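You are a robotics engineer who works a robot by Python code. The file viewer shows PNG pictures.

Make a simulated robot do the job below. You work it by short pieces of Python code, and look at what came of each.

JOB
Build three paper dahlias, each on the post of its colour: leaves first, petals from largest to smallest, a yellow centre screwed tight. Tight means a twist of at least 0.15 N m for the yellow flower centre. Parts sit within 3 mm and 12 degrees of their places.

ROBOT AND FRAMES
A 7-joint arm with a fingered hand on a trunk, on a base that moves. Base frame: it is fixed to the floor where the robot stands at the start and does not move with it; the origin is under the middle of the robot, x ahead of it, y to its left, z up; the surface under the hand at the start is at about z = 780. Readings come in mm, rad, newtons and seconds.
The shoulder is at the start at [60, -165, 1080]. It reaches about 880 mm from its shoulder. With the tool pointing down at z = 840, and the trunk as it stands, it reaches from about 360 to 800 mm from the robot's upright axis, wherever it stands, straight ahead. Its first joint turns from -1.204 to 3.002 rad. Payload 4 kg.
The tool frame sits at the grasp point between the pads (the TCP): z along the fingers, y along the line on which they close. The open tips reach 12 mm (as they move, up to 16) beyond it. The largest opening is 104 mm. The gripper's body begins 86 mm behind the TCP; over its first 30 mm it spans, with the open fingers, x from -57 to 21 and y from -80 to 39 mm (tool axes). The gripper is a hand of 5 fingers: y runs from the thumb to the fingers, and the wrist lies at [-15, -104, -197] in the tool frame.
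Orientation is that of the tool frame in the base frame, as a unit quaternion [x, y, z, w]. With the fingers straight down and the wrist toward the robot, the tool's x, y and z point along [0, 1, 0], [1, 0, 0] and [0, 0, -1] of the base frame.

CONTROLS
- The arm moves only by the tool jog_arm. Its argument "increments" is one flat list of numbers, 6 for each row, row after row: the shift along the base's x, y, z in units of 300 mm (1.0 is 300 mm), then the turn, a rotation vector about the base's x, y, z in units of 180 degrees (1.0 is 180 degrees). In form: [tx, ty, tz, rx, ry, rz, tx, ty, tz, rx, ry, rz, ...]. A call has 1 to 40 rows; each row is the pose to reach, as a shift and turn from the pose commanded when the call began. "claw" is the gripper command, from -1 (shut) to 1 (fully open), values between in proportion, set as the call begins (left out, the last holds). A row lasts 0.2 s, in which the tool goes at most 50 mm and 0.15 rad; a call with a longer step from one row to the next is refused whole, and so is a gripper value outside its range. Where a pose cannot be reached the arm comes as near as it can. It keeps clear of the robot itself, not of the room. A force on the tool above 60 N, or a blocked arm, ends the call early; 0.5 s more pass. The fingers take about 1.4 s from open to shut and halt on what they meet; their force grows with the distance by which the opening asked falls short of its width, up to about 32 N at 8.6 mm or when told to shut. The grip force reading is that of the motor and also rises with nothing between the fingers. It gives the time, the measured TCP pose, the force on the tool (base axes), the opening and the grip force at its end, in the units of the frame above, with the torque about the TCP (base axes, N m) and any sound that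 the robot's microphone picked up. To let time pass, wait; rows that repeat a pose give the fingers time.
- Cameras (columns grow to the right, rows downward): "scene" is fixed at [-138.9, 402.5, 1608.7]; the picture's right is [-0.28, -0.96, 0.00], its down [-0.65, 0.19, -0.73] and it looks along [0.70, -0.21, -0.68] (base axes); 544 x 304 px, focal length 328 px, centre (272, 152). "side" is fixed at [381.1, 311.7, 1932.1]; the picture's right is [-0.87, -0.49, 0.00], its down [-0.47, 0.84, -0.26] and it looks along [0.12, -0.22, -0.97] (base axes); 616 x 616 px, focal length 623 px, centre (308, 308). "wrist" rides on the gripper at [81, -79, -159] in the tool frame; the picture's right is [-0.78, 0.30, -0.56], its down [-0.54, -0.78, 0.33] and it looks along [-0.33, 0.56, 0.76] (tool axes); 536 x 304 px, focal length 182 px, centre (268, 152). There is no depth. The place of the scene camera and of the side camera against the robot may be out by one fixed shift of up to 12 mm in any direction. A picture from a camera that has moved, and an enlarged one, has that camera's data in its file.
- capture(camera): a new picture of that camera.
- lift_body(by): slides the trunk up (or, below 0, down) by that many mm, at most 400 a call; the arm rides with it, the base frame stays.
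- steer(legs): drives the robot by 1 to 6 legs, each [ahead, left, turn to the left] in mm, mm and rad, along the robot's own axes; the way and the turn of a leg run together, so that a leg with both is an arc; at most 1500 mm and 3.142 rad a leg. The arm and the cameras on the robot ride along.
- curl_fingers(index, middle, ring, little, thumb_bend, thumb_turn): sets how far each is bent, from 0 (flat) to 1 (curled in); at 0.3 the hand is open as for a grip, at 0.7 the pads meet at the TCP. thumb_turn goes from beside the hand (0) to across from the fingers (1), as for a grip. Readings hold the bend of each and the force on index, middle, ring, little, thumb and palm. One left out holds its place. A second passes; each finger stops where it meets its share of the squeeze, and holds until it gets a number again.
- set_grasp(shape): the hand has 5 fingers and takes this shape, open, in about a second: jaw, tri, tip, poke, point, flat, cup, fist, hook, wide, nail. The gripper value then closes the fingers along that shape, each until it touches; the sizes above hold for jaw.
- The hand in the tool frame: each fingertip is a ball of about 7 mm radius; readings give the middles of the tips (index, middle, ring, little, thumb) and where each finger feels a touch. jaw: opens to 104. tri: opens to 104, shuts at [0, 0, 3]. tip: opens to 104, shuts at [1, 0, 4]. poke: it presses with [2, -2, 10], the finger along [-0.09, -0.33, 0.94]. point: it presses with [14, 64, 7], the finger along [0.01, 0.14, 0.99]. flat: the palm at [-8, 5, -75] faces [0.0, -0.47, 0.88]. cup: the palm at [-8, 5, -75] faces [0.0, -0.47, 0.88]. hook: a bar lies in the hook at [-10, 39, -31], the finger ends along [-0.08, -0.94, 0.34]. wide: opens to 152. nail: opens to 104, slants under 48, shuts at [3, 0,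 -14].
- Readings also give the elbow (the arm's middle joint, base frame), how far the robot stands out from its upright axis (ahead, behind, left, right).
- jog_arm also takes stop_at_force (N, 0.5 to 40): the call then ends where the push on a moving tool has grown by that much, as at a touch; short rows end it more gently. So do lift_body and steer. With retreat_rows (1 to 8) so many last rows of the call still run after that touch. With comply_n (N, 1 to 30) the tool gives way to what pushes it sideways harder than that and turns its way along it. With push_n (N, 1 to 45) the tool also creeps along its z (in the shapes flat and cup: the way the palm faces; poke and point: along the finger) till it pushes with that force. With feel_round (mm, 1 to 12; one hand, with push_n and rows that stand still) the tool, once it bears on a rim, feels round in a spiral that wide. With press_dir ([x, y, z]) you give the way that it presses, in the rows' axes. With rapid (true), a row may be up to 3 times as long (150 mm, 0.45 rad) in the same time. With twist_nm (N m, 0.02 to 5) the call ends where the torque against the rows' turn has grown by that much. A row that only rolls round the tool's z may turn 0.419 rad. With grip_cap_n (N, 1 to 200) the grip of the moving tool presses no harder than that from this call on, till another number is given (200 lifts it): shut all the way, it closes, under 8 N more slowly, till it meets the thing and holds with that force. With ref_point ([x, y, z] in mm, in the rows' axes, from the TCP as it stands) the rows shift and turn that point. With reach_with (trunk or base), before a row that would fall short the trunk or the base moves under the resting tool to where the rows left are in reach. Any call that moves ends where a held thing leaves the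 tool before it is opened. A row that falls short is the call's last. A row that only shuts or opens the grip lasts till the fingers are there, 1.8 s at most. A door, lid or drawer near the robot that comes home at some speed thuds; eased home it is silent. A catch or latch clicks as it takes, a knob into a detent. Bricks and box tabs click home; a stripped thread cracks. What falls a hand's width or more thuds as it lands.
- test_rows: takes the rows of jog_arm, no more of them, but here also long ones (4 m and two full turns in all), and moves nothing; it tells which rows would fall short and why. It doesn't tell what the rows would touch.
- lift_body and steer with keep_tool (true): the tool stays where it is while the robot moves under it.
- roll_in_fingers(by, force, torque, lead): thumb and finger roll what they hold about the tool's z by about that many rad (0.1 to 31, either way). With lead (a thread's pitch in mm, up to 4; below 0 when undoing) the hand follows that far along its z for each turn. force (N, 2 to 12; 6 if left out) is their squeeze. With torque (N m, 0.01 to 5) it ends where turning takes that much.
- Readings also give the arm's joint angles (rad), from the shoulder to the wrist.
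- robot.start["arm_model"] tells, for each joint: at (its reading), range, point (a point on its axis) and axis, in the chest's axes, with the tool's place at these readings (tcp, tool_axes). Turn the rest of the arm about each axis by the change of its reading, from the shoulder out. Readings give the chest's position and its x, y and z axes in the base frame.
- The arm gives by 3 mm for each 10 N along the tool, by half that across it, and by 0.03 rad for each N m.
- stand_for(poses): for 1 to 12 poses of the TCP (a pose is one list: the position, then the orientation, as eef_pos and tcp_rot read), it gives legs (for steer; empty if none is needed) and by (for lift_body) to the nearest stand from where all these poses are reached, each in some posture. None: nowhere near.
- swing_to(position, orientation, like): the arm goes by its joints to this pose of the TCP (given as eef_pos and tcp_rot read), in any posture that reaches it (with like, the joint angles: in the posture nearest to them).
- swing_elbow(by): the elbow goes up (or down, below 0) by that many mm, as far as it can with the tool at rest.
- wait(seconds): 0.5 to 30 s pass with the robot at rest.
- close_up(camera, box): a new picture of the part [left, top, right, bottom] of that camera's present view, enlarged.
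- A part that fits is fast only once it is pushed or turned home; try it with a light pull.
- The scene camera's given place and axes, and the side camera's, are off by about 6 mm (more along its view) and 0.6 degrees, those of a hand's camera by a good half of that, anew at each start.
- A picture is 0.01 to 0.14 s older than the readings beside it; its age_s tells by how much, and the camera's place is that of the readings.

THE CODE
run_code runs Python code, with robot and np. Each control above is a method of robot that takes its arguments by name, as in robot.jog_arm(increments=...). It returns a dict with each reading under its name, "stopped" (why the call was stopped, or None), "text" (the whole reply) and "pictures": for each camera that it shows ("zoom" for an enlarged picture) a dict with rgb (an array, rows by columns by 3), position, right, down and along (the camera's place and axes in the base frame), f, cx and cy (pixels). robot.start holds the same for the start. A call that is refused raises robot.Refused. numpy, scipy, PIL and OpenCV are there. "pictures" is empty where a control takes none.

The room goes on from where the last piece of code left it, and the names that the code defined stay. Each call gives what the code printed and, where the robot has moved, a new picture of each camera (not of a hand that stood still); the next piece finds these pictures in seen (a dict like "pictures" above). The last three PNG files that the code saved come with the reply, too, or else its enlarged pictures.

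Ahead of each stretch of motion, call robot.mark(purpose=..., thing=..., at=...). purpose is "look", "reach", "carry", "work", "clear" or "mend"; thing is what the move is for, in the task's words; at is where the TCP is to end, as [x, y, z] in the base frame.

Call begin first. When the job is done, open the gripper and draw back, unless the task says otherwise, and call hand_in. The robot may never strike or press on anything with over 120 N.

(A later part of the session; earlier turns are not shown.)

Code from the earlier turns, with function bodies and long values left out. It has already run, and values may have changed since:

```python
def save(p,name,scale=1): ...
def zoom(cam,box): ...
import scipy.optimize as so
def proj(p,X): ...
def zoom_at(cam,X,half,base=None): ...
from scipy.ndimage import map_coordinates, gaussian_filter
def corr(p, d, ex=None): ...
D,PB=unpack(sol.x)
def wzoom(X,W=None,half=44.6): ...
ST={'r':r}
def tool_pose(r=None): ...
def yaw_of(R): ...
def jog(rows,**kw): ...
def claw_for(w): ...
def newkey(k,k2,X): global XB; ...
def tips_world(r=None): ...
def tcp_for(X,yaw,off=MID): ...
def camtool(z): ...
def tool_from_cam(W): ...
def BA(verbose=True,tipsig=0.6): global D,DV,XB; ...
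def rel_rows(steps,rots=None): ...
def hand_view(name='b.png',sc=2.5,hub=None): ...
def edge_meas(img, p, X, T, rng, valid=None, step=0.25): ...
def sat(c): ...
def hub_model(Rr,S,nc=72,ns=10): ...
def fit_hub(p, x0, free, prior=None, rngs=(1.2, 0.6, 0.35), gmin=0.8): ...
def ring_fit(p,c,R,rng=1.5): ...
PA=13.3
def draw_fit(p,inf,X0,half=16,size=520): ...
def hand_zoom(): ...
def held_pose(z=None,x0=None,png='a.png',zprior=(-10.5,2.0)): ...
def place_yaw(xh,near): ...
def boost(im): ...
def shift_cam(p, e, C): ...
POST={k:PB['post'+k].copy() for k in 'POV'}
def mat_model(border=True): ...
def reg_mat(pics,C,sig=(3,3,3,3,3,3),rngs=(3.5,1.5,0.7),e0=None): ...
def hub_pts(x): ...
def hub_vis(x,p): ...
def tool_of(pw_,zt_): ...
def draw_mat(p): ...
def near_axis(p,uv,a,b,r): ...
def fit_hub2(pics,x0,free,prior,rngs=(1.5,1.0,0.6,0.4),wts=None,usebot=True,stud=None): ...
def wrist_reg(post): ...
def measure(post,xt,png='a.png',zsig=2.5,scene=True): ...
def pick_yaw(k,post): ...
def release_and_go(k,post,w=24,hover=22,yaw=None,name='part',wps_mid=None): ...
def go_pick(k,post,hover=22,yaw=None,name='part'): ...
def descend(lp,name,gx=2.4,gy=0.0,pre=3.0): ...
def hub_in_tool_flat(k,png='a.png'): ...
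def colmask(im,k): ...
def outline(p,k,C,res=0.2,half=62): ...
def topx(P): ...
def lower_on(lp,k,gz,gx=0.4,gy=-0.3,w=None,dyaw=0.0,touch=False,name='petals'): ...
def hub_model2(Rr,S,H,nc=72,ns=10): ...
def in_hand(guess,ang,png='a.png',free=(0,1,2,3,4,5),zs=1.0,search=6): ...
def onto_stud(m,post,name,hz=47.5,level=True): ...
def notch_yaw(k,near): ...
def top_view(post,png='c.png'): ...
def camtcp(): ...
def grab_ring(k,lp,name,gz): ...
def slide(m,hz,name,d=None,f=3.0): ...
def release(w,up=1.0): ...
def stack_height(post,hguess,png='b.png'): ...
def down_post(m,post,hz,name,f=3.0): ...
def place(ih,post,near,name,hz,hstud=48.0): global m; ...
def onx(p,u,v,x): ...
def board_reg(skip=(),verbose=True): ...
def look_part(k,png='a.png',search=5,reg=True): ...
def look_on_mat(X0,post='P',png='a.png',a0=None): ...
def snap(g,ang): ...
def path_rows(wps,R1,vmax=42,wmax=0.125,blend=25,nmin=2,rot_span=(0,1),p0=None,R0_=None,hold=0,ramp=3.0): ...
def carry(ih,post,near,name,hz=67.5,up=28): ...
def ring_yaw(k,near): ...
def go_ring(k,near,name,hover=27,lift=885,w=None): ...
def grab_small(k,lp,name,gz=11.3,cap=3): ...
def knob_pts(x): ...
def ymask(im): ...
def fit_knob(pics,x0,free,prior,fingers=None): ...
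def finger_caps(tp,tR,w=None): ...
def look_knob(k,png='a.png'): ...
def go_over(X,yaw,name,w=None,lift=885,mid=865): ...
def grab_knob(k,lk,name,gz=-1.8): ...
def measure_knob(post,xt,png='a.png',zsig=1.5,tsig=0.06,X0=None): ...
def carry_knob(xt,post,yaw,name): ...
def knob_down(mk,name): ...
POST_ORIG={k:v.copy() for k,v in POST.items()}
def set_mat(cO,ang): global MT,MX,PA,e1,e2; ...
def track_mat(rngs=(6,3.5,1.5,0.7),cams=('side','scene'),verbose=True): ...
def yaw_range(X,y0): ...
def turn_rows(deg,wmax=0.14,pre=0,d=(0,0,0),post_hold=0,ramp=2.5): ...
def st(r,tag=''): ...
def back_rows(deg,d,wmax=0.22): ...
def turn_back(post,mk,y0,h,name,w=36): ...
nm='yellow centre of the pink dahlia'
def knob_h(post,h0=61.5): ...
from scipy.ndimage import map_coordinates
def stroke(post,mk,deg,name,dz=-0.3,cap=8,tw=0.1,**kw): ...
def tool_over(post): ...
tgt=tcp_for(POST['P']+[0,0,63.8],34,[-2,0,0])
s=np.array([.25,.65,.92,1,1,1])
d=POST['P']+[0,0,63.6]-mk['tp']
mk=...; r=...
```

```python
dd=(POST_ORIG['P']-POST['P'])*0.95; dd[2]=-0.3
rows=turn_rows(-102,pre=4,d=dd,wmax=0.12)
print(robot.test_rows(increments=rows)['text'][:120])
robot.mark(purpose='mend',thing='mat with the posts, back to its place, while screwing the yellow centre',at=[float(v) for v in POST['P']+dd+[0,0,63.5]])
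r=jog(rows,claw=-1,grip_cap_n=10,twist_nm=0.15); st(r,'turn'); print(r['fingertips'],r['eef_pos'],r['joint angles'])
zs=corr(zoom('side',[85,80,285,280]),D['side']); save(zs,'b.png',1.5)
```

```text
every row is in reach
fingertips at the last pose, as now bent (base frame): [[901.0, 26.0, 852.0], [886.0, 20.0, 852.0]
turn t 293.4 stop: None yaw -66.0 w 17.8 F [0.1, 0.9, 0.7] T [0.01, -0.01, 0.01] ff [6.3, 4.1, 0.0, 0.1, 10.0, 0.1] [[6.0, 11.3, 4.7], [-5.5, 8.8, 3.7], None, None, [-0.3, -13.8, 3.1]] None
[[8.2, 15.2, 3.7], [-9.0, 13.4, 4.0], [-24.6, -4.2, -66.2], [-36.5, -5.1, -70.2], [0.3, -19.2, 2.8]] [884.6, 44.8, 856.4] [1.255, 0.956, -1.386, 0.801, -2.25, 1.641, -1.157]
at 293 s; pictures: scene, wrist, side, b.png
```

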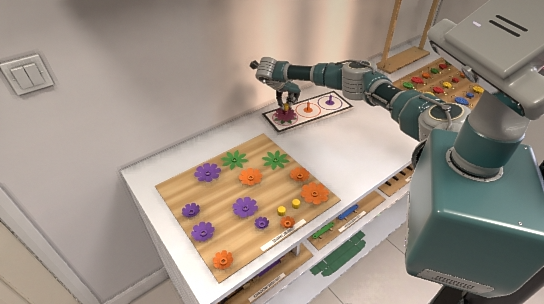

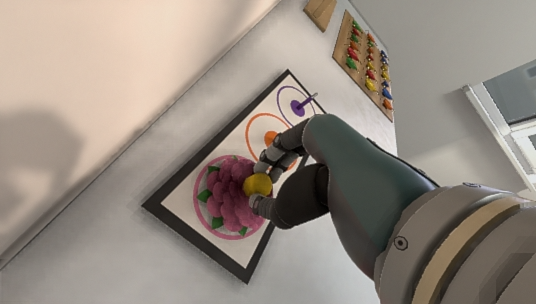

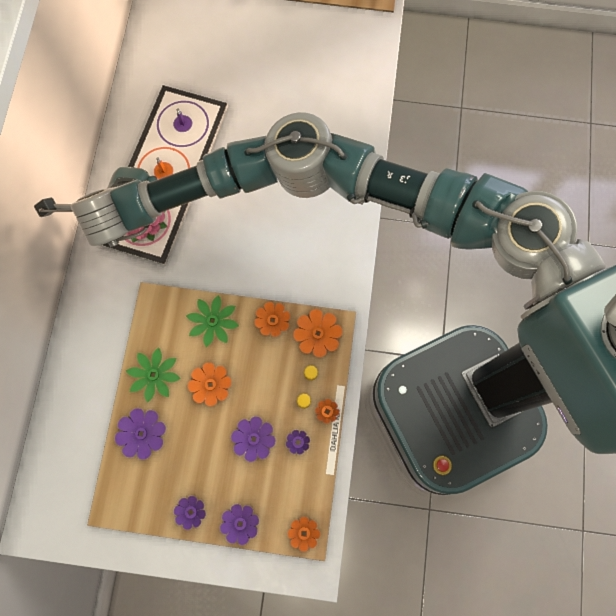

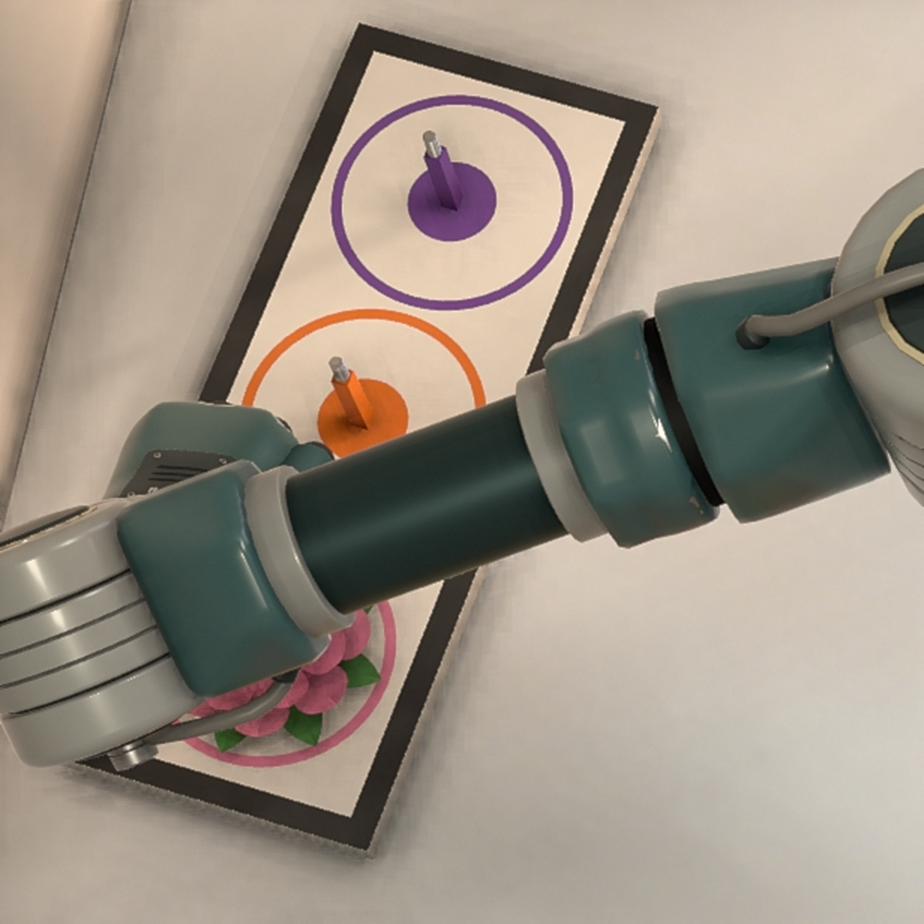

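```python
def find_mat(guessP=None):
    zs=corr(zoom('side',[85,70,285,270]),D['side']); g=gaussian_filter(zs['rgb'].astype(float).mean(2),1.5)
    t=np.linspace(-165,165,60); u=np.linspace(-55,55,20)
    def band(a,b): return np.r_[np.c_[0*t+a,t],np.c_[0*t-a,t],np.c_[u,0*u+b],np.c_[u,0*u-b]]
    B,I,O_=band(66,179),band(57,170),band(79,192)
    cP=POST['P'] if guessP is None else guessP
    def sc(q):
        a=np.radians(q[2]); E=np.array([[np.cos(a),np.sin(a)],[-np.sin(a),np.cos(a)]]); c=q[:2]-112.26*E[1]
        v=[map_coordinates(g,(proj(zs,np.c_[c+S@E,np.full(len(S),791.07)])-0.5).T[::-1],order=1,mode='nearest') for S in (B,I,O_)]
        return -np.clip(np.minimum(v[1],v[2]+30)-v[0],0,None).mean()
    Q=[np.array([cP[0]+dx,cP[1]+dy,PA+da]) for dx in range(-8,9,4) for dy in range(-8,9,4) for da in np.arange(-12,12.1,1.5)]
    q=so.minimize(sc,min(Q,key=sc),method='Nelder-Mead').x; a=np.radians(q[2])
    set_mat(q[:2]-112.26*np.array([-np.sin(a),np.cos(a)]),q[2]); return track_mat()
find_mat(POST['P']+dd)
mk=measure_knob('P',None,X0=POST['P']+[0,0,62.4],zsig=2,png='a.png'); print('h',knob_h('P',62.5))
yaw_range(POST['P']+[0,0,63],0)
```

```text
mat 1222 1556 angle 11.82 shift from start: P [0.62 2.35] O [-2.23  1.69] V [-5.03  1.07]
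reg 284 [ 0.76 -0.35 -0.6 ] tool [-1.25 -0.52 63.69] knob top [-0.13  0.42 62.14] bottom [ 0.06 -0.26 44.85] tilt [-2.25 -0.62] [(41, 41), (24, 41)] in tool [ 1.4  -0.41  1.57]
h [62.6 44.4]
1 start 0 would fall short: row 8, 9, 10, 11, 12, 13, 14, 15, 16, 17, 18, 19 (row 8: joint 7 at its end (1 is at the shoulder); short by 1.0 mm and 0.087 rad; no clear posture reaches the last pose from here; it does with the base 71.0 mm ahead and -71.0 to the left; it does with the tool turned by [0.157, -0.506, 0.0] rad about the base axes; with reach_with the robot looks for a place from which the rows are in reach)
fingertips at the last pose, as now bent (base frame): [[876.0, 59.0, 850.0], [894.0, 63.0, 850.0], [914.0, 51.0, 920.0], [926.0, 54.0, 924.0], [895.0, 29.0, 850.0]]
-1 start 0 would fall short: row 16, 17, 18, 19, 20, 21, 22, 23, 24, 25, 26, 27, 28, 29, 30, 31, 32, 33, 34, 35, 36 (row 16: joint 4 at its end (1 is at the shoulder); short by 2.0 mm and 0.14 rad; no clear posture reaches the last pose from here; it does with the base 141.0 mm ahead and -141.0 to the left; with reach_with the robot looks for a place from which the rows are in reach)
fingertips at the last pose, as now bent (base frame): [[872.0, 47.0, 850.0], [882.0, 62.0, 850.0], [905.0, 67.0, 920.0], [912.0, 77.0, 924.0], [906.0, 38.0, 850.0]]
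at 293 s; pictures: scene, wrist, side, a.png
```

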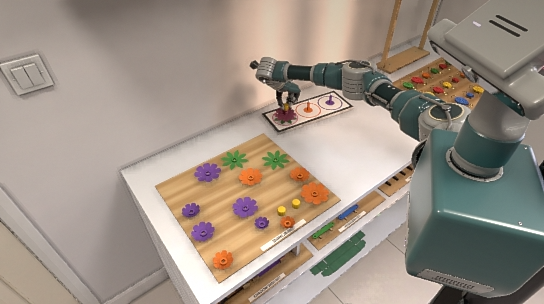

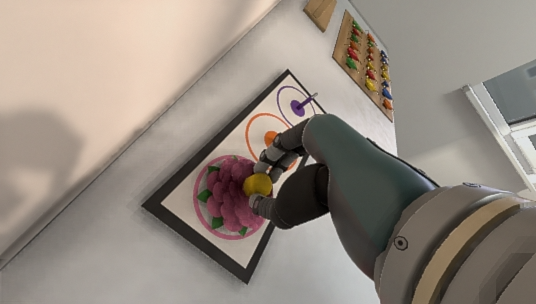

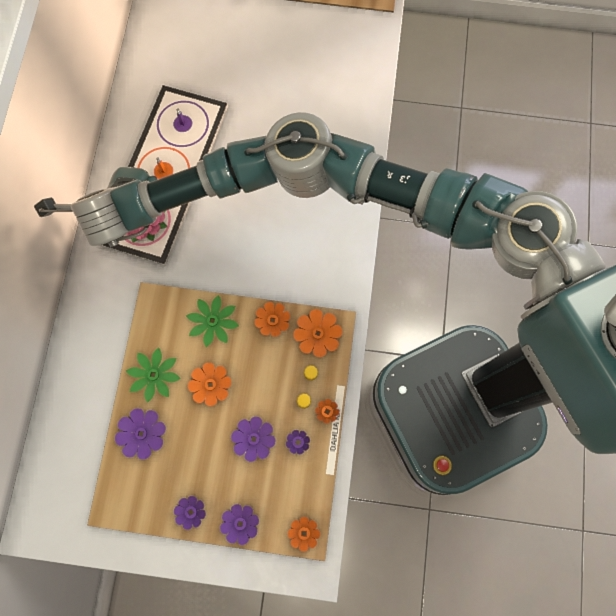

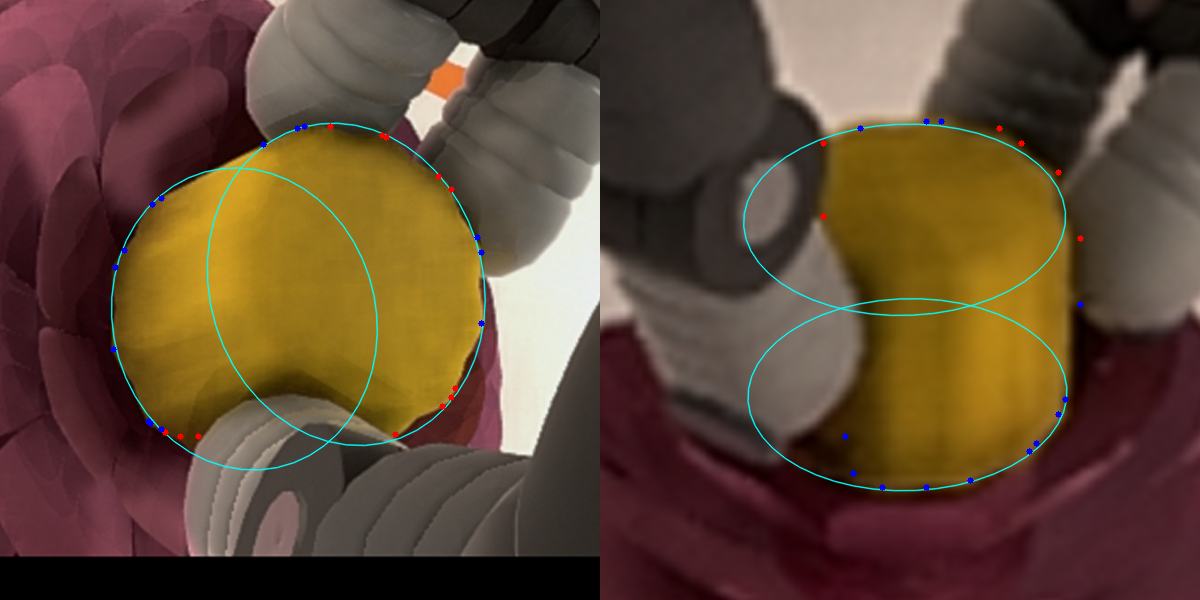

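```python
SC=dict(ret=np.array([0.15,-1.3,-0.4]),fwd=np.array([0,-1.0,0.]))
def cycle(post,y0,y1,name,h=63.6,cap=8,tw=0.1,w=37,wmax=0.14):
    global mk
    d=POST[post]+[0,0,h]-mk['tp']-SC['ret']
    robot.mark(purpose='work',thing=name,at=[float(v) for v in POST[post]+[0,0,h]])
    r=jog(back_rows(y0-yaw_of(tool_pose()[1]),d),claw=claw_for(w))
    if r['stopped']: st(r,'back'); return False
    track_mat(verbose=False); pw,tp,tR,ew,i1=wrist_reg(post); e=tp-POST[post]-[0,0,h]; SC['ret']+=0.5*e; mk=dict(tp=tp,tR=tR)
    print('open: err',e,'h',knob_h(post,61.5),end=' | ')
    if np.linalg.norm(e[:2])>2.5 or e[2]<-1.4 or e[2]>1.6 or i1['n']<150: print('CHECK',i1['n']); return False
    return grip_turn(post,y1,name,-0.6*e,cap,tw,wmax)
def grip_turn(post,y1,name,d0,cap=8,tw=0.1,wmax=0.14):
    global mk
    P0=POST[post].copy()
    R=np.array(turn_rows(y1-yaw_of(tool_pose()[1]),pre=4,d=SC['fwd'],wmax=wmax)).reshape(-1,6); R[:,:3]+=np.array(d0)/300
    r=jog([float(v) for v in R.ravel()],claw=-1,grip_cap_n=cap,twist_nm=tw)
    track_mat(verbose=False); pw,tp,tR,ew,i1=wrist_reg(post); mk=dict(tp=tp,tR=tR); sh=POST[post]-P0
    if not r['stopped']: SC['fwd'][:2]-=0.5*sh[:2]
    tz=[t[2] for t in r['touch'] if t is not None] if r.get('touch') else []
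    print('t',r['clock'],'yaw',round(yaw_of(tool_pose()[1])),'mat',sh[:2],round(PA,1),'tool',tp-POST[post],'w',r['width'],'ff',r['finger forces'],'touch z',tz,'F',r['contact_force'],'T',r['torque'],r['stopped'],r.get('sound'))
    return not r['stopped'] and len(tz)==3 and max(tz)<7.5
for i in range(4):
    if not cycle('P',33,-75,nm): break
print(knob_h('P',61.5),SC)
save(zoom_at('scene',POST['P']+[0,0,50],20),'c.png',2)
```

```text
open: err [-1.68 -0.78 -0.34] h [62.5 44.5] | t 303.0 yaw -75 mat [ 1.6  -0.58] 11.4 tool [-1.23  1.53 63.17] w 18.6 ff [4.9, 3.4, 0.0, 0.0, 7.5, 0.1] touch z [3.2, 2.7, 2.9] F [0.1, 0.0, -2.1] T [-0.01, 0.0, 0.0] None None
open: err [ 0.15 -0.46  1.51] h [62.2 44.2] | t 312.6 yaw -75 mat [-0.52 -0.67] 11.5 tool [-8.08  1.78 55.14] w 16.4 ff [5.8, 3.6, 0.1, 0.0, 7.8, 0.0] touch z [4.8, 4.2, 3.4] F [-0.8, 0.4, 0.8] T [0.01, -0.03, 0.02] None None
open: err [7.79 0.2  8.79] h [61.9 43.9] | CHECK 456
[61.9 43.9] {'ret': array([ 3.28, -1.82,  4.58]), 'fwd': array([-0.54, -0.37,  0.  ])}
at 315 s; pictures: scene, wrist, side, c.png
```

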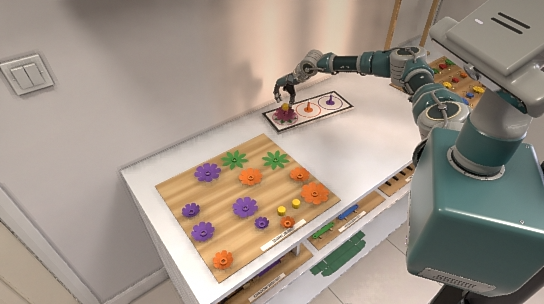

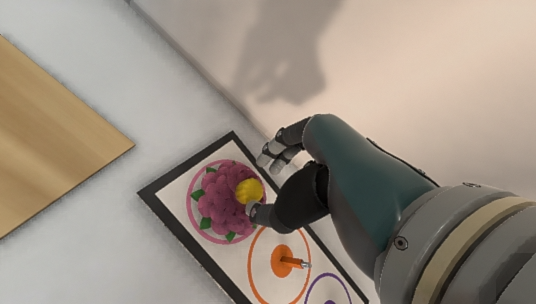

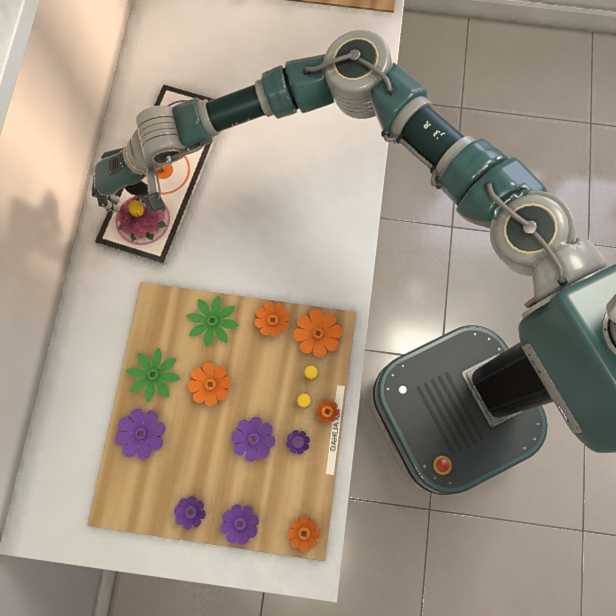

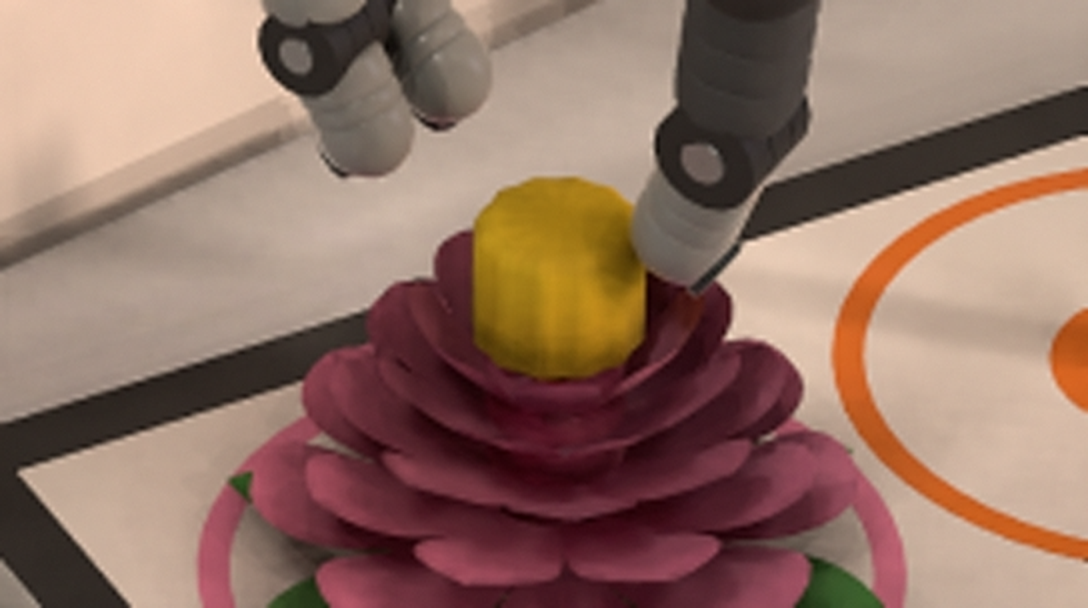

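```python
EW={'e':np.zeros(6)}
def wrist_reg(post):
    zh=hand_zoom(); C=POST[post]+[0,0,50]
    pics=[corr(zoom('wrist',b),D['wrist']) for b in ([140,120,318,221],[160,200,338,301])]
    if yaw_of(tool_pose()[1])<-25: pics.append(corr(zoom('wrist',[180,30,358,131]),D['wrist']))
    best=None
    for e0,rg in ((None,(5,3,1.5,0.7)),(EW['e'],(3,1.5,0.7))):
        ew,i1=reg_mat(pics,C,rngs=rg,e0=e0)
        if best is None or i1['n']>best[1]['n']: best=(ew,i1)
    ew,i1=best
    if i1['n']>300: EW['e']=0.7*EW['e']+0.3*ew
    pw=shift_cam(corr(zh,D['wrist']),ew,C); tp,tR=tool_of(pw,camtool(zh))
    return pw,tp,tR,ew,i1
SC=dict(fwd=np.array([-0.3,-0.6,0.]),acc=np.zeros(3),err=np.zeros(3),P0=POST['P'].copy(),h=63.6)
def check_open(post,h):
    track_mat(verbose=False); pw,tp,tR,ew,i1=wrist_reg(post); e=tp-POST[post]-[0,0,h]
    SC.update(err=e,acc=np.zeros(3),P0=POST[post].copy(),h=h); kh=knob_h(post,61.5)
    print('open: err',e,'h',kh,end=' | ')
    if np.linalg.norm(e[:2])>2.5 or e[2]<-1.4 or e[2]>1.7 or i1['n']<200: print('CHECK',i1['n']); return False
    return True
def grip_turn(post,y1,name,cap=8,tw=0.1,wmax=0.14,pre=4):
    d0=-0.6*SC['err']
    R=np.array(turn_rows(y1-yaw_of(tool_pose()[1]),pre=pre,d=SC['fwd'],wmax=wmax)).reshape(-1,6); R[:,:3]+=np.array(d0)/300
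    robot.mark(purpose='work',thing=name,at=[float(v) for v in POST[post]+[0,0,SC['h']]])
    r=jog([float(v) for v in R.ravel()],claw=-1,grip_cap_n=cap,twist_nm=tw); SC['acc']=R[-1,:3]*300
    track_mat(verbose=False); sh=POST[post]-SC['P0']
    if not r['stopped']: SC['fwd'][:2]-=0.3*sh[:2]
    tz=[t[2] for t in r['touch'] if t is not None] if r.get('touch') else []
    print('t',r['clock'],'yaw',round(yaw_of(tool_pose()[1])),'mat',sh[:2],round(PA,1),'w',r['width'],'ff',r['finger forces'],'touch z',tz,'F',r['contact_force'],'T',r['torque'],r['stopped'],r.get('sound'))
    return not r['stopped'] and len(tz)==3 and max(tz)<7.5
def go_back(post,y0,name,h=63.6,w=37):
    d=-SC['acc']-0.8*SC['err']+(POST[post]-SC['P0'])+[0,0,h-SC['h']]
    robot.mark(purpose='work',thing=name,at=[float(v) for v in POST[post]+[0,0,h]])
    r=jog(back_rows(y0-yaw_of(tool_pose()[1]),d),claw=claw_for(w))
    if r['stopped']: st(r,'back'); return False
    return check_open(post,h)
d=POST['P']+[0,0,63.6]-mk['tp']
robot.mark(purpose='mend',thing=nm,at=[float(v) for v in POST['P']+[0,0,63.6]])
r=jog(rel_rows([d*[.5,.5,.2],d*[1,1,.6],d]))
ok=check_open('P',63.6)
for i in range(3):
    if not ok: break
    ok=grip_turn('P',-75,nm) and go_back('P',33,nm,h=63.4)
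save(zoom_at('scene',POST['P']+[0,0,50],20),'c.png',2)
```

```text
open: err [-0.3   0.05 -0.43] h [61.9 43.9] | t 321.6 yaw -75 mat [1.19 0.27] 11.1 w 16.5 ff [4.9, 3.1, 0.1, 0.0, 7.5, 0.1] touch z [3.4, 4.2, 4.1] F [-0.3, 1.0, 0.5] T [0.0, 0.0, 0.02] None None
open: err [-0.22 -0.13  0.37] h [61.6 43.7] | t 331.5 yaw -75 mat [0.81 1.39] 10.8 w 17.3 ff [5.2, 2.9, 0.0, 0.1, 7.3, 0.0] touch z [4.3, 4.4, 2.1] F [0.2, -0.7, -1.3] T [-0.01, 0.01, 0.02] None None
open: err [ 0.02 -1.16 -0.4 ] h [61.3 43.4] | t 342.5 yaw -75 mat [ 2.65 -0.99] 10.2 w 18.6 ff [3.8, 4.2, 0.0, 0.0, 7.5, 0.1] touch z [4.2, 3.4, 2.9] F [-1.0, 0.0, -1.9] T [0.05, -0.02, 0.05] None None
open: err [-0.85  0.42  0.07] h [61.1 43.2] |
at 347 s; pictures: scene, wrist, side, c.png
```

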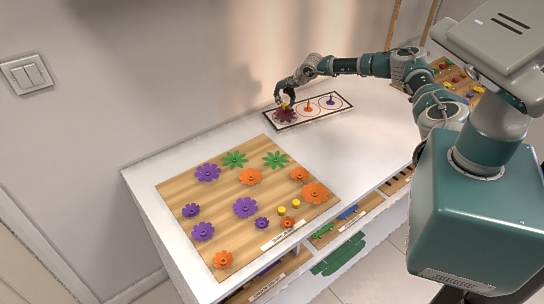

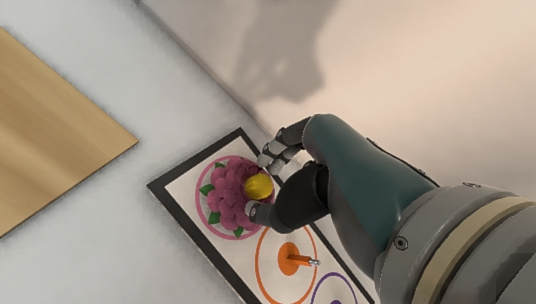

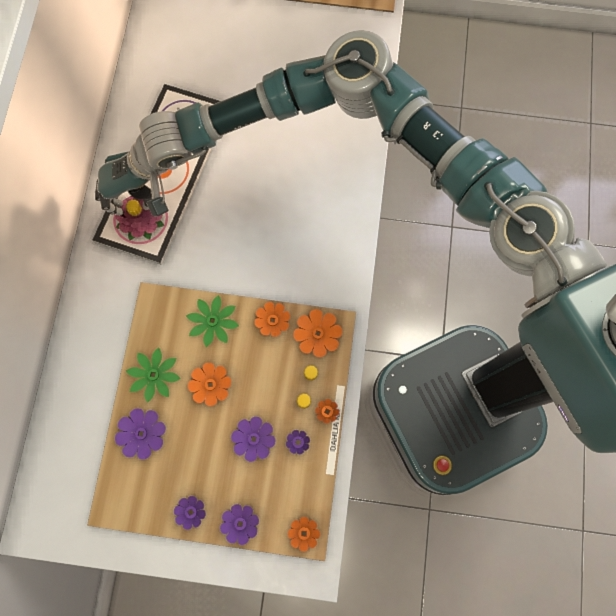

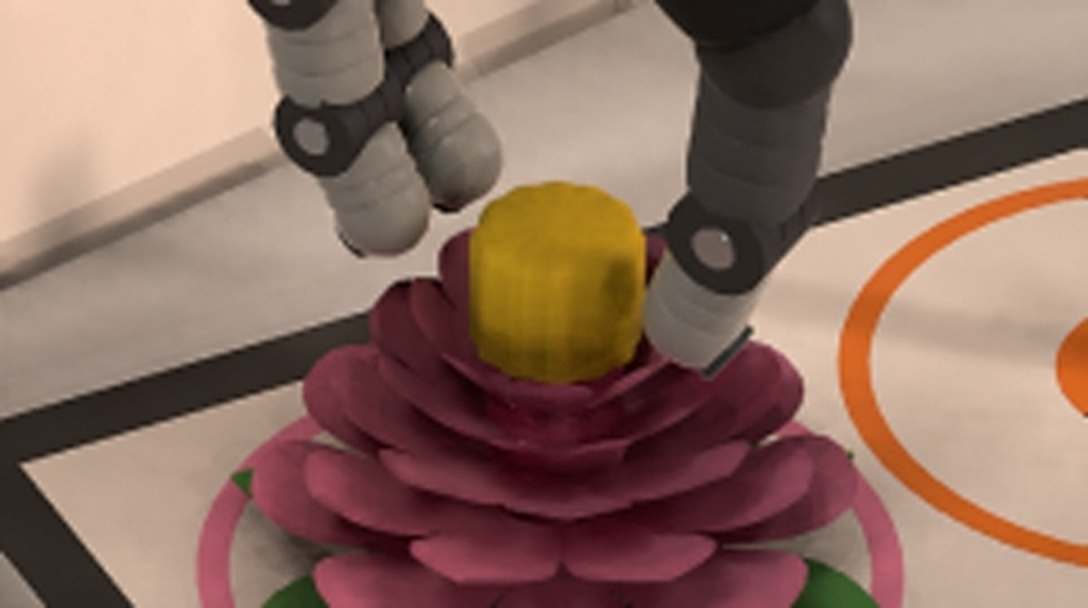

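```python
SC['fwd']=np.array([-2.5,-0.8,0.])
ok=True
for i in range(4):
    ok=grip_turn('P',-75,nm,cap=11,tw=0.11) and go_back('P',33,nm,h=63.0)
    SC['fwd']=np.array([-2.5,-0.8,0.])
    if not ok: break
print((POST['P']-POST_ORIG['P'])[:2],PA)
save(zoom_at('scene',POST['P']+[0,0,50],20),'c.png',2)
```

```text
t 352.8 yaw -75 mat [-0.71  1.6 ] 10.2 w 15.0 ff [7.5, 5.8, 0.0, 0.1, 11.8, 0.0] touch z [3.7, 3.9, 2.7] F [-0.9, 0.1, 0.1] T [-0.01, 0.0, 0.01] None None
open: err [0.56 0.54 0.59] h [60.8 43. ] | t 362.3 yaw -75 mat [0.29 1.01] 10.0 w 19.7 ff [5.1, 6.2, 0.0, 0.0, 9.3, 0.1] touch z [3.4, 4.1, 1.6] F [-0.9, -0.6, 0.6] T [0.0, -0.02, 0.02] None None
open: err [ 0.83 -0.16  0.72] h [60.6 42.9] | t 371.2 yaw -75 mat [-0.8   1.08] 10.1 w 18.4 ff [3.6, 3.8, 0.1, 0.0, 6.4, 0.0] touch z [4.3, 4.8, 2.7] F [-0.5, -0.2, 2.2] T [-0.02, -0.01, 0.0] None None
open: err [-0.67 -0.44 -0.72] h [60.1 42.9] | t 380.6 yaw -74 mat [-1.47  0.22] 10.3 w 16.5 ff [7.2, 4.9, 0.0, 0.1, 10.3, 0.0] touch z [5.2, 4.4, 3.2] F [-1.0, -1.1, 0.9] T [-0.06, 0.0, 0.03] None None
open: err [ 0.94  0.42 -0.91] h [59.9 42.7] | [4.91 5.8 ] 10.268532711640425
at 385 s; pictures: scene, wrist, side, c.png
```

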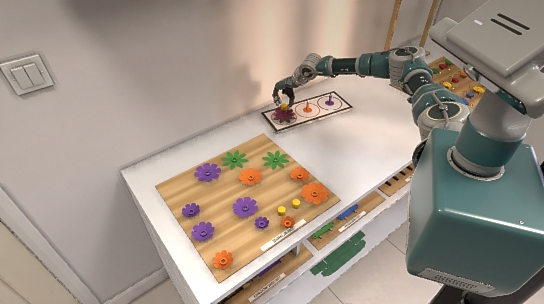

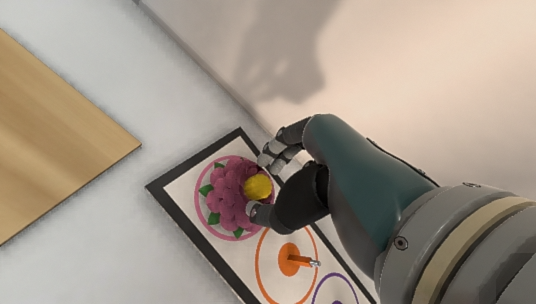

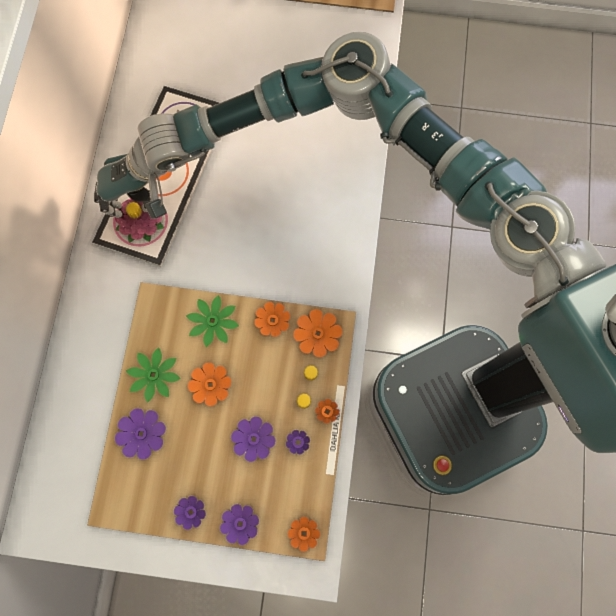

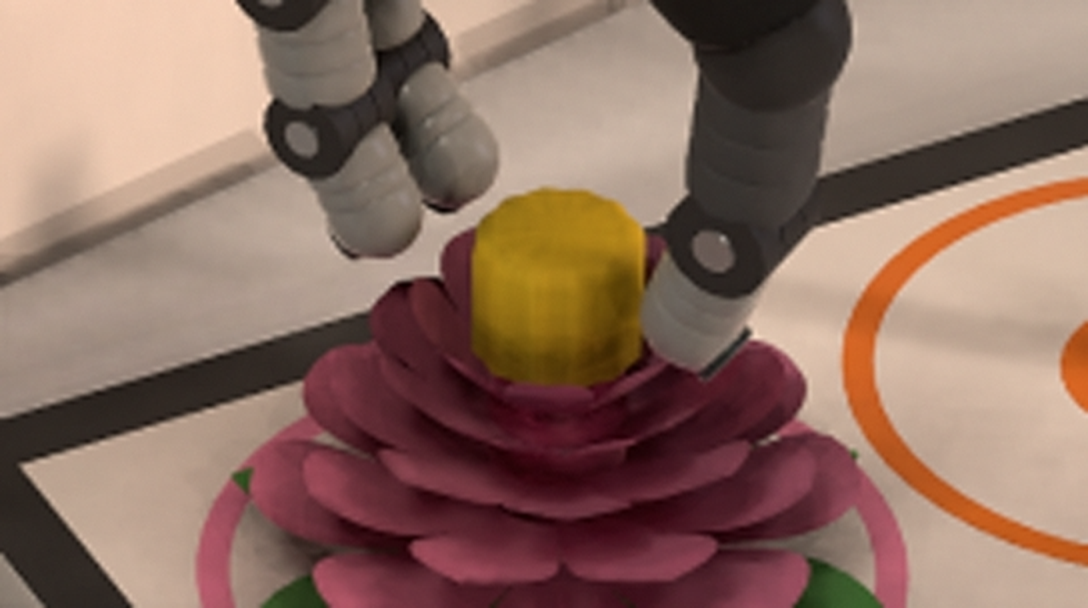

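```python
SC['fwd']=np.array([-1.5,-1.2,0.])
ok=grip_turn('P',-75,nm,cap=16,tw=0.12,wmax=0.11,pre=5)
print(ST['r']['touch'],ST['r']['fingertips'])
mk=measure_knob('P',None,X0=POST['P']+[0,0,59.6],zsig=2,png='a.png'); print('h',knob_h('P',60))
save(zoom_at('scene',POST['P']+[0,0,50],20),'c.png',2)
```

```text
t 392.5 yaw -72 mat [-2.58 -2.33] 10.4 w 17.1 ff [9.3, 7.5, 0.0, 0.0, 13.9, 0.1] touch z [4.0, 2.9, 2.8] F [-0.2, -0.1, 0.7] T [-0.06, -0.01, 0.08] stopped in row 25: the torque grew by the amount asked; the commanded pose is now the measured one None
[[6.2, 11.2, 4.0], [-7.6, 12.9, 2.9], None, None, [-1.8, -10.9, 2.8]] [[8.8, 14.0, 3.4], [-9.6, 17.2, 2.6], [-25.1, -4.2, -65.6], [-37.6, -4.8, -69.2], [-0.8, -15.9, 2.8]]
reg 578 [ 0.7  -0.29 -0.6 ] tool [ 1.59  3.13 62.48] knob top [ 0.27 -0.27 59.72] bottom [-0.09  0.33 42.44] tilt [1.99 1.21] [(35, 38), (29, 45)] in tool [-2.33  2.81  2.75]
h [59.8 42.6]
at 392 s; pictures: scene, wrist, side, a.png, c.png
```

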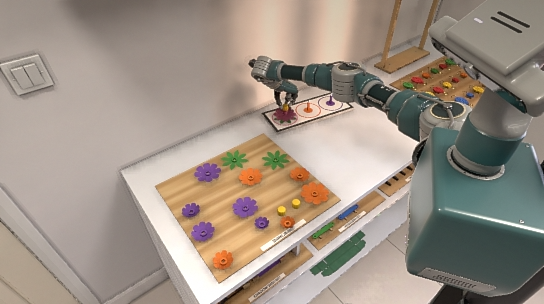

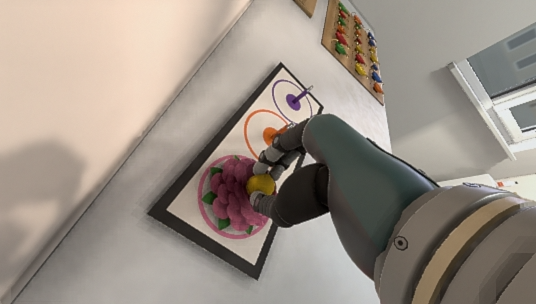

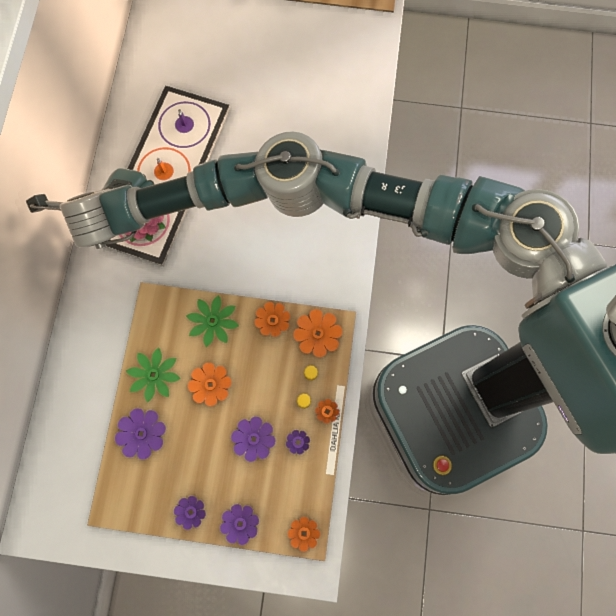

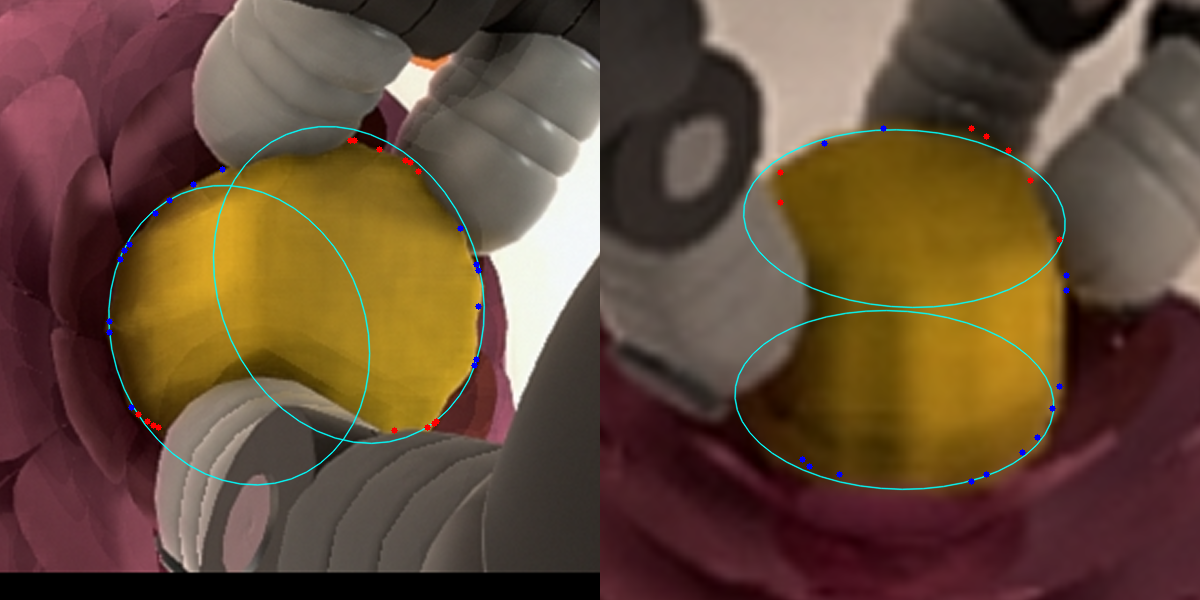

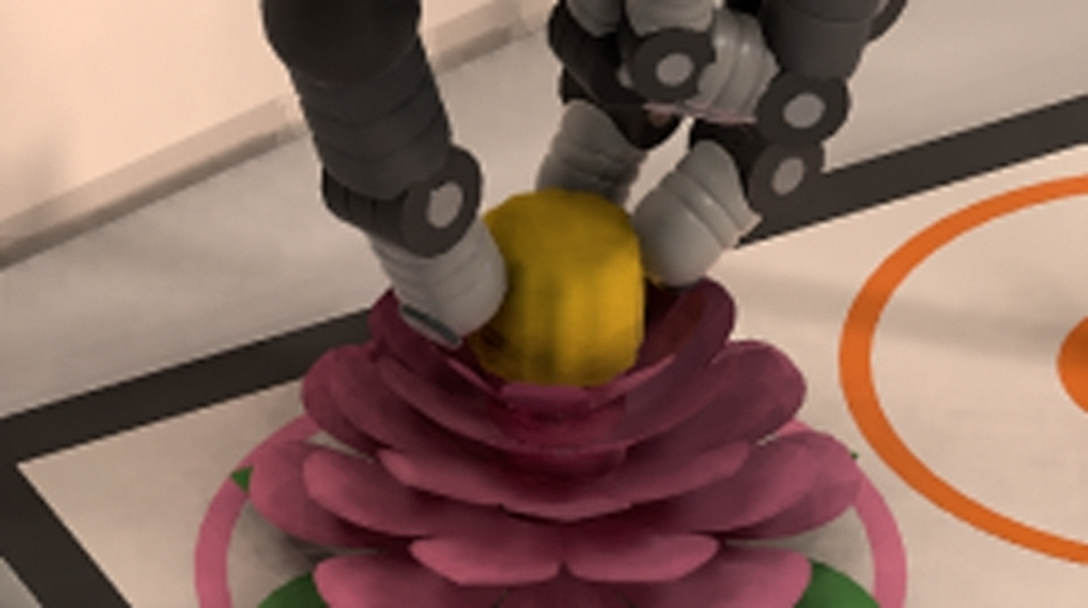

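```python
d=POST['P']+[0,0,62.6]-mk['tp']-np.array([0,-0.9,-0.2])
robot.mark(purpose='work',thing=nm,at=[float(v) for v in POST['P']+[0,0,62.6]])
r=jog(back_rows(10-yaw_of(tool_pose()[1]),d),claw=claw_for(39)); st(r,'back')
print(check_open('P',62.6))
mk=measure_knob('P',None,X0=POST['P']+[0,0,59.6],zsig=2,png='a.png')
```

```text
back t 396.1 stop: None yaw 10.3 w 37.8 F [-0.9, -0.3, 0.2] T [-0.03, 0.01, 0.01] ff [0.0, 0.1, 0.1, 0.1, 0.1, 0.0] None None
open: err [-1.16 -1.03  0.37] h [59.8 42.6] | True
reg 418 [ 0.78 -0.32 -0.65] tool [-1.15 -1.03 62.97] knob top [-0.51  0.25 59.63] bottom [-0.08  0.01 42.33] tilt [-0.81 -1.43] [(69, 71), (24, 38)] in tool [1.14 0.86 3.34]
at 396 s; pictures: scene, wrist, side, a.png
```

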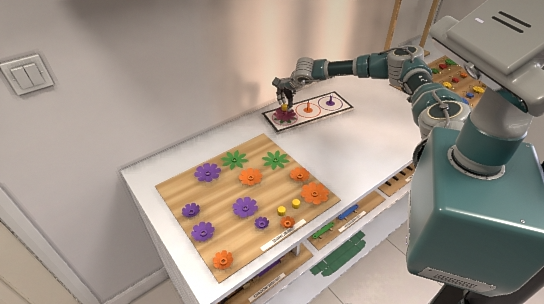

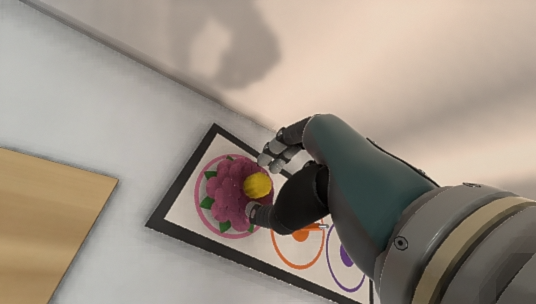

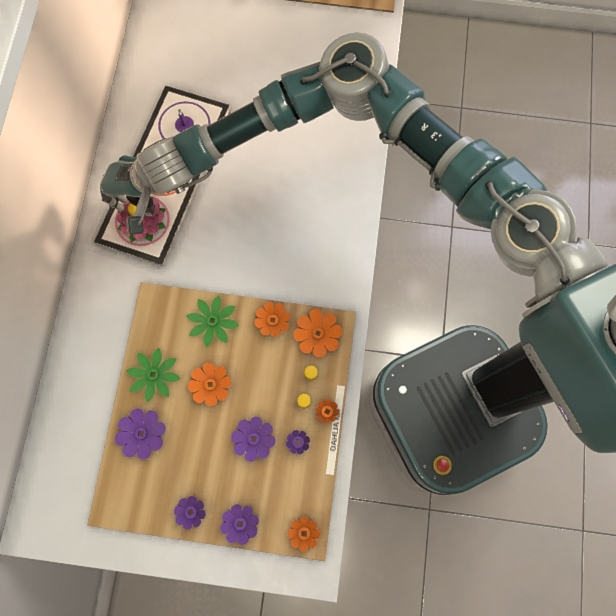

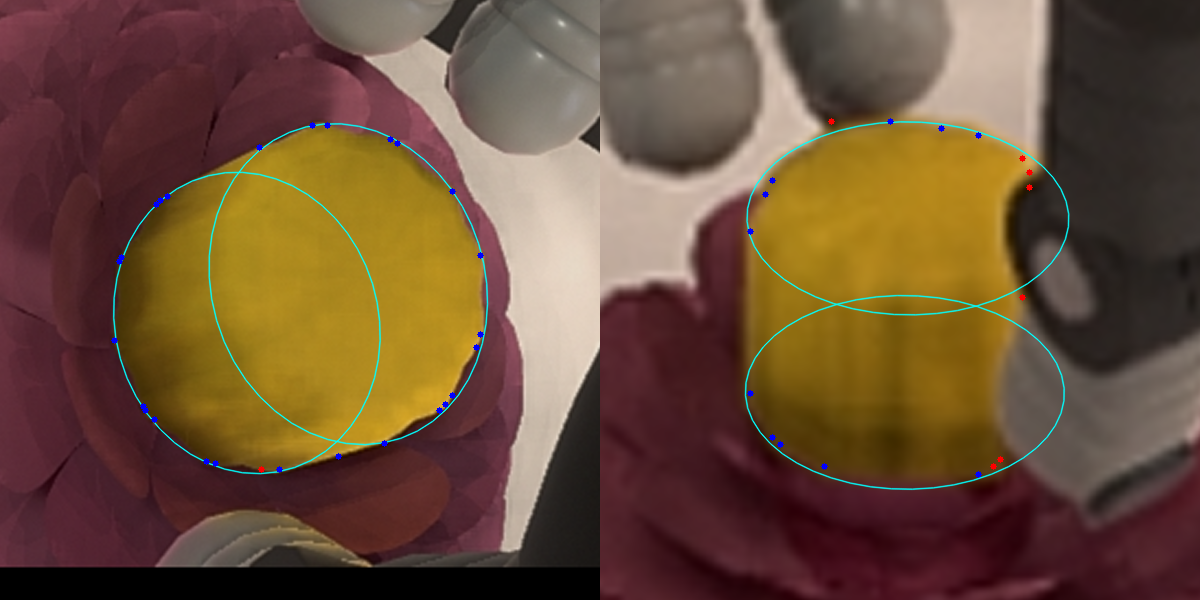

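```python
d=np.array([0.7,0.6,-0.6])
robot.mark(purpose='work',thing=nm,at=[float(v) for v in POST['P']+[0,0,62.3]])
r=jog(rel_rows([d]*5),claw=-1,grip_cap_n=26); st(r,'shut')
z0=hand_zoom(); save(boost(z0['rgb']),'a.png',1.5)
tz=[t[2] for t in r['touch'] if t is not None]
if len(tz)==3 and max(tz)<7:
    r=jog(turn_rows(-60,wmax=0.05,ramp=1.0),twist_nm=0.22,push_n=3); st(r,'tighten'); print(r['fingertips'])
    track_mat(); print('h',knob_h('P',60))
    z1=hand_zoom(); save(boost(z1['rgb']),'b.png',1.5)
    save(zoom_at('scene',POST['P']+[0,0,50],20),'c.png',2)
```

```text
shut t 397.6 stop: None yaw 10.0 w 18.6 F [-0.6, -0.8, -1.1] T [-0.01, 0.02, 0.01] ff [4.9, 2.9, 0.1, 0.0, 8.1, 0.1] [[6.5, 11.1, 3.4], [-5.5, 10.3, 4.4], None, None, [-0.2, -12.6, 2.9]] None
tighten t 404.0 stop: stopped in row 18: the torque grew by the amount asked; the commanded pose is now the measured one yaw -35.3 w 15.7 F [-0.9, 0.6, 1.3] T [-0.01, -0.03, 0.18] ff [18.5, 10.9, 0.1, 0.0, 24.7, 0.0] [[7.3, 11.5, 4.1], [-4.5, 10.9, 5.0], None, None, [1.4, -13.3, 1.8]] None
[[8.4, 14.9, 3.7], [-8.0, 13.4, 3.3], [-26.5, -4.6, -64.4], [-37.2, -4.8, -71.1], [-0.3, -16.9, 2.0]]
mat 1227 1556 angle 9.94 shift from start: P [3.58 3.62] O [-2.89  2.27] V [-9.31  0.96]
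h [59.7 42.4]
at 404 s; pictures: scene, wrist, side, a.png, b.png, c.png
```

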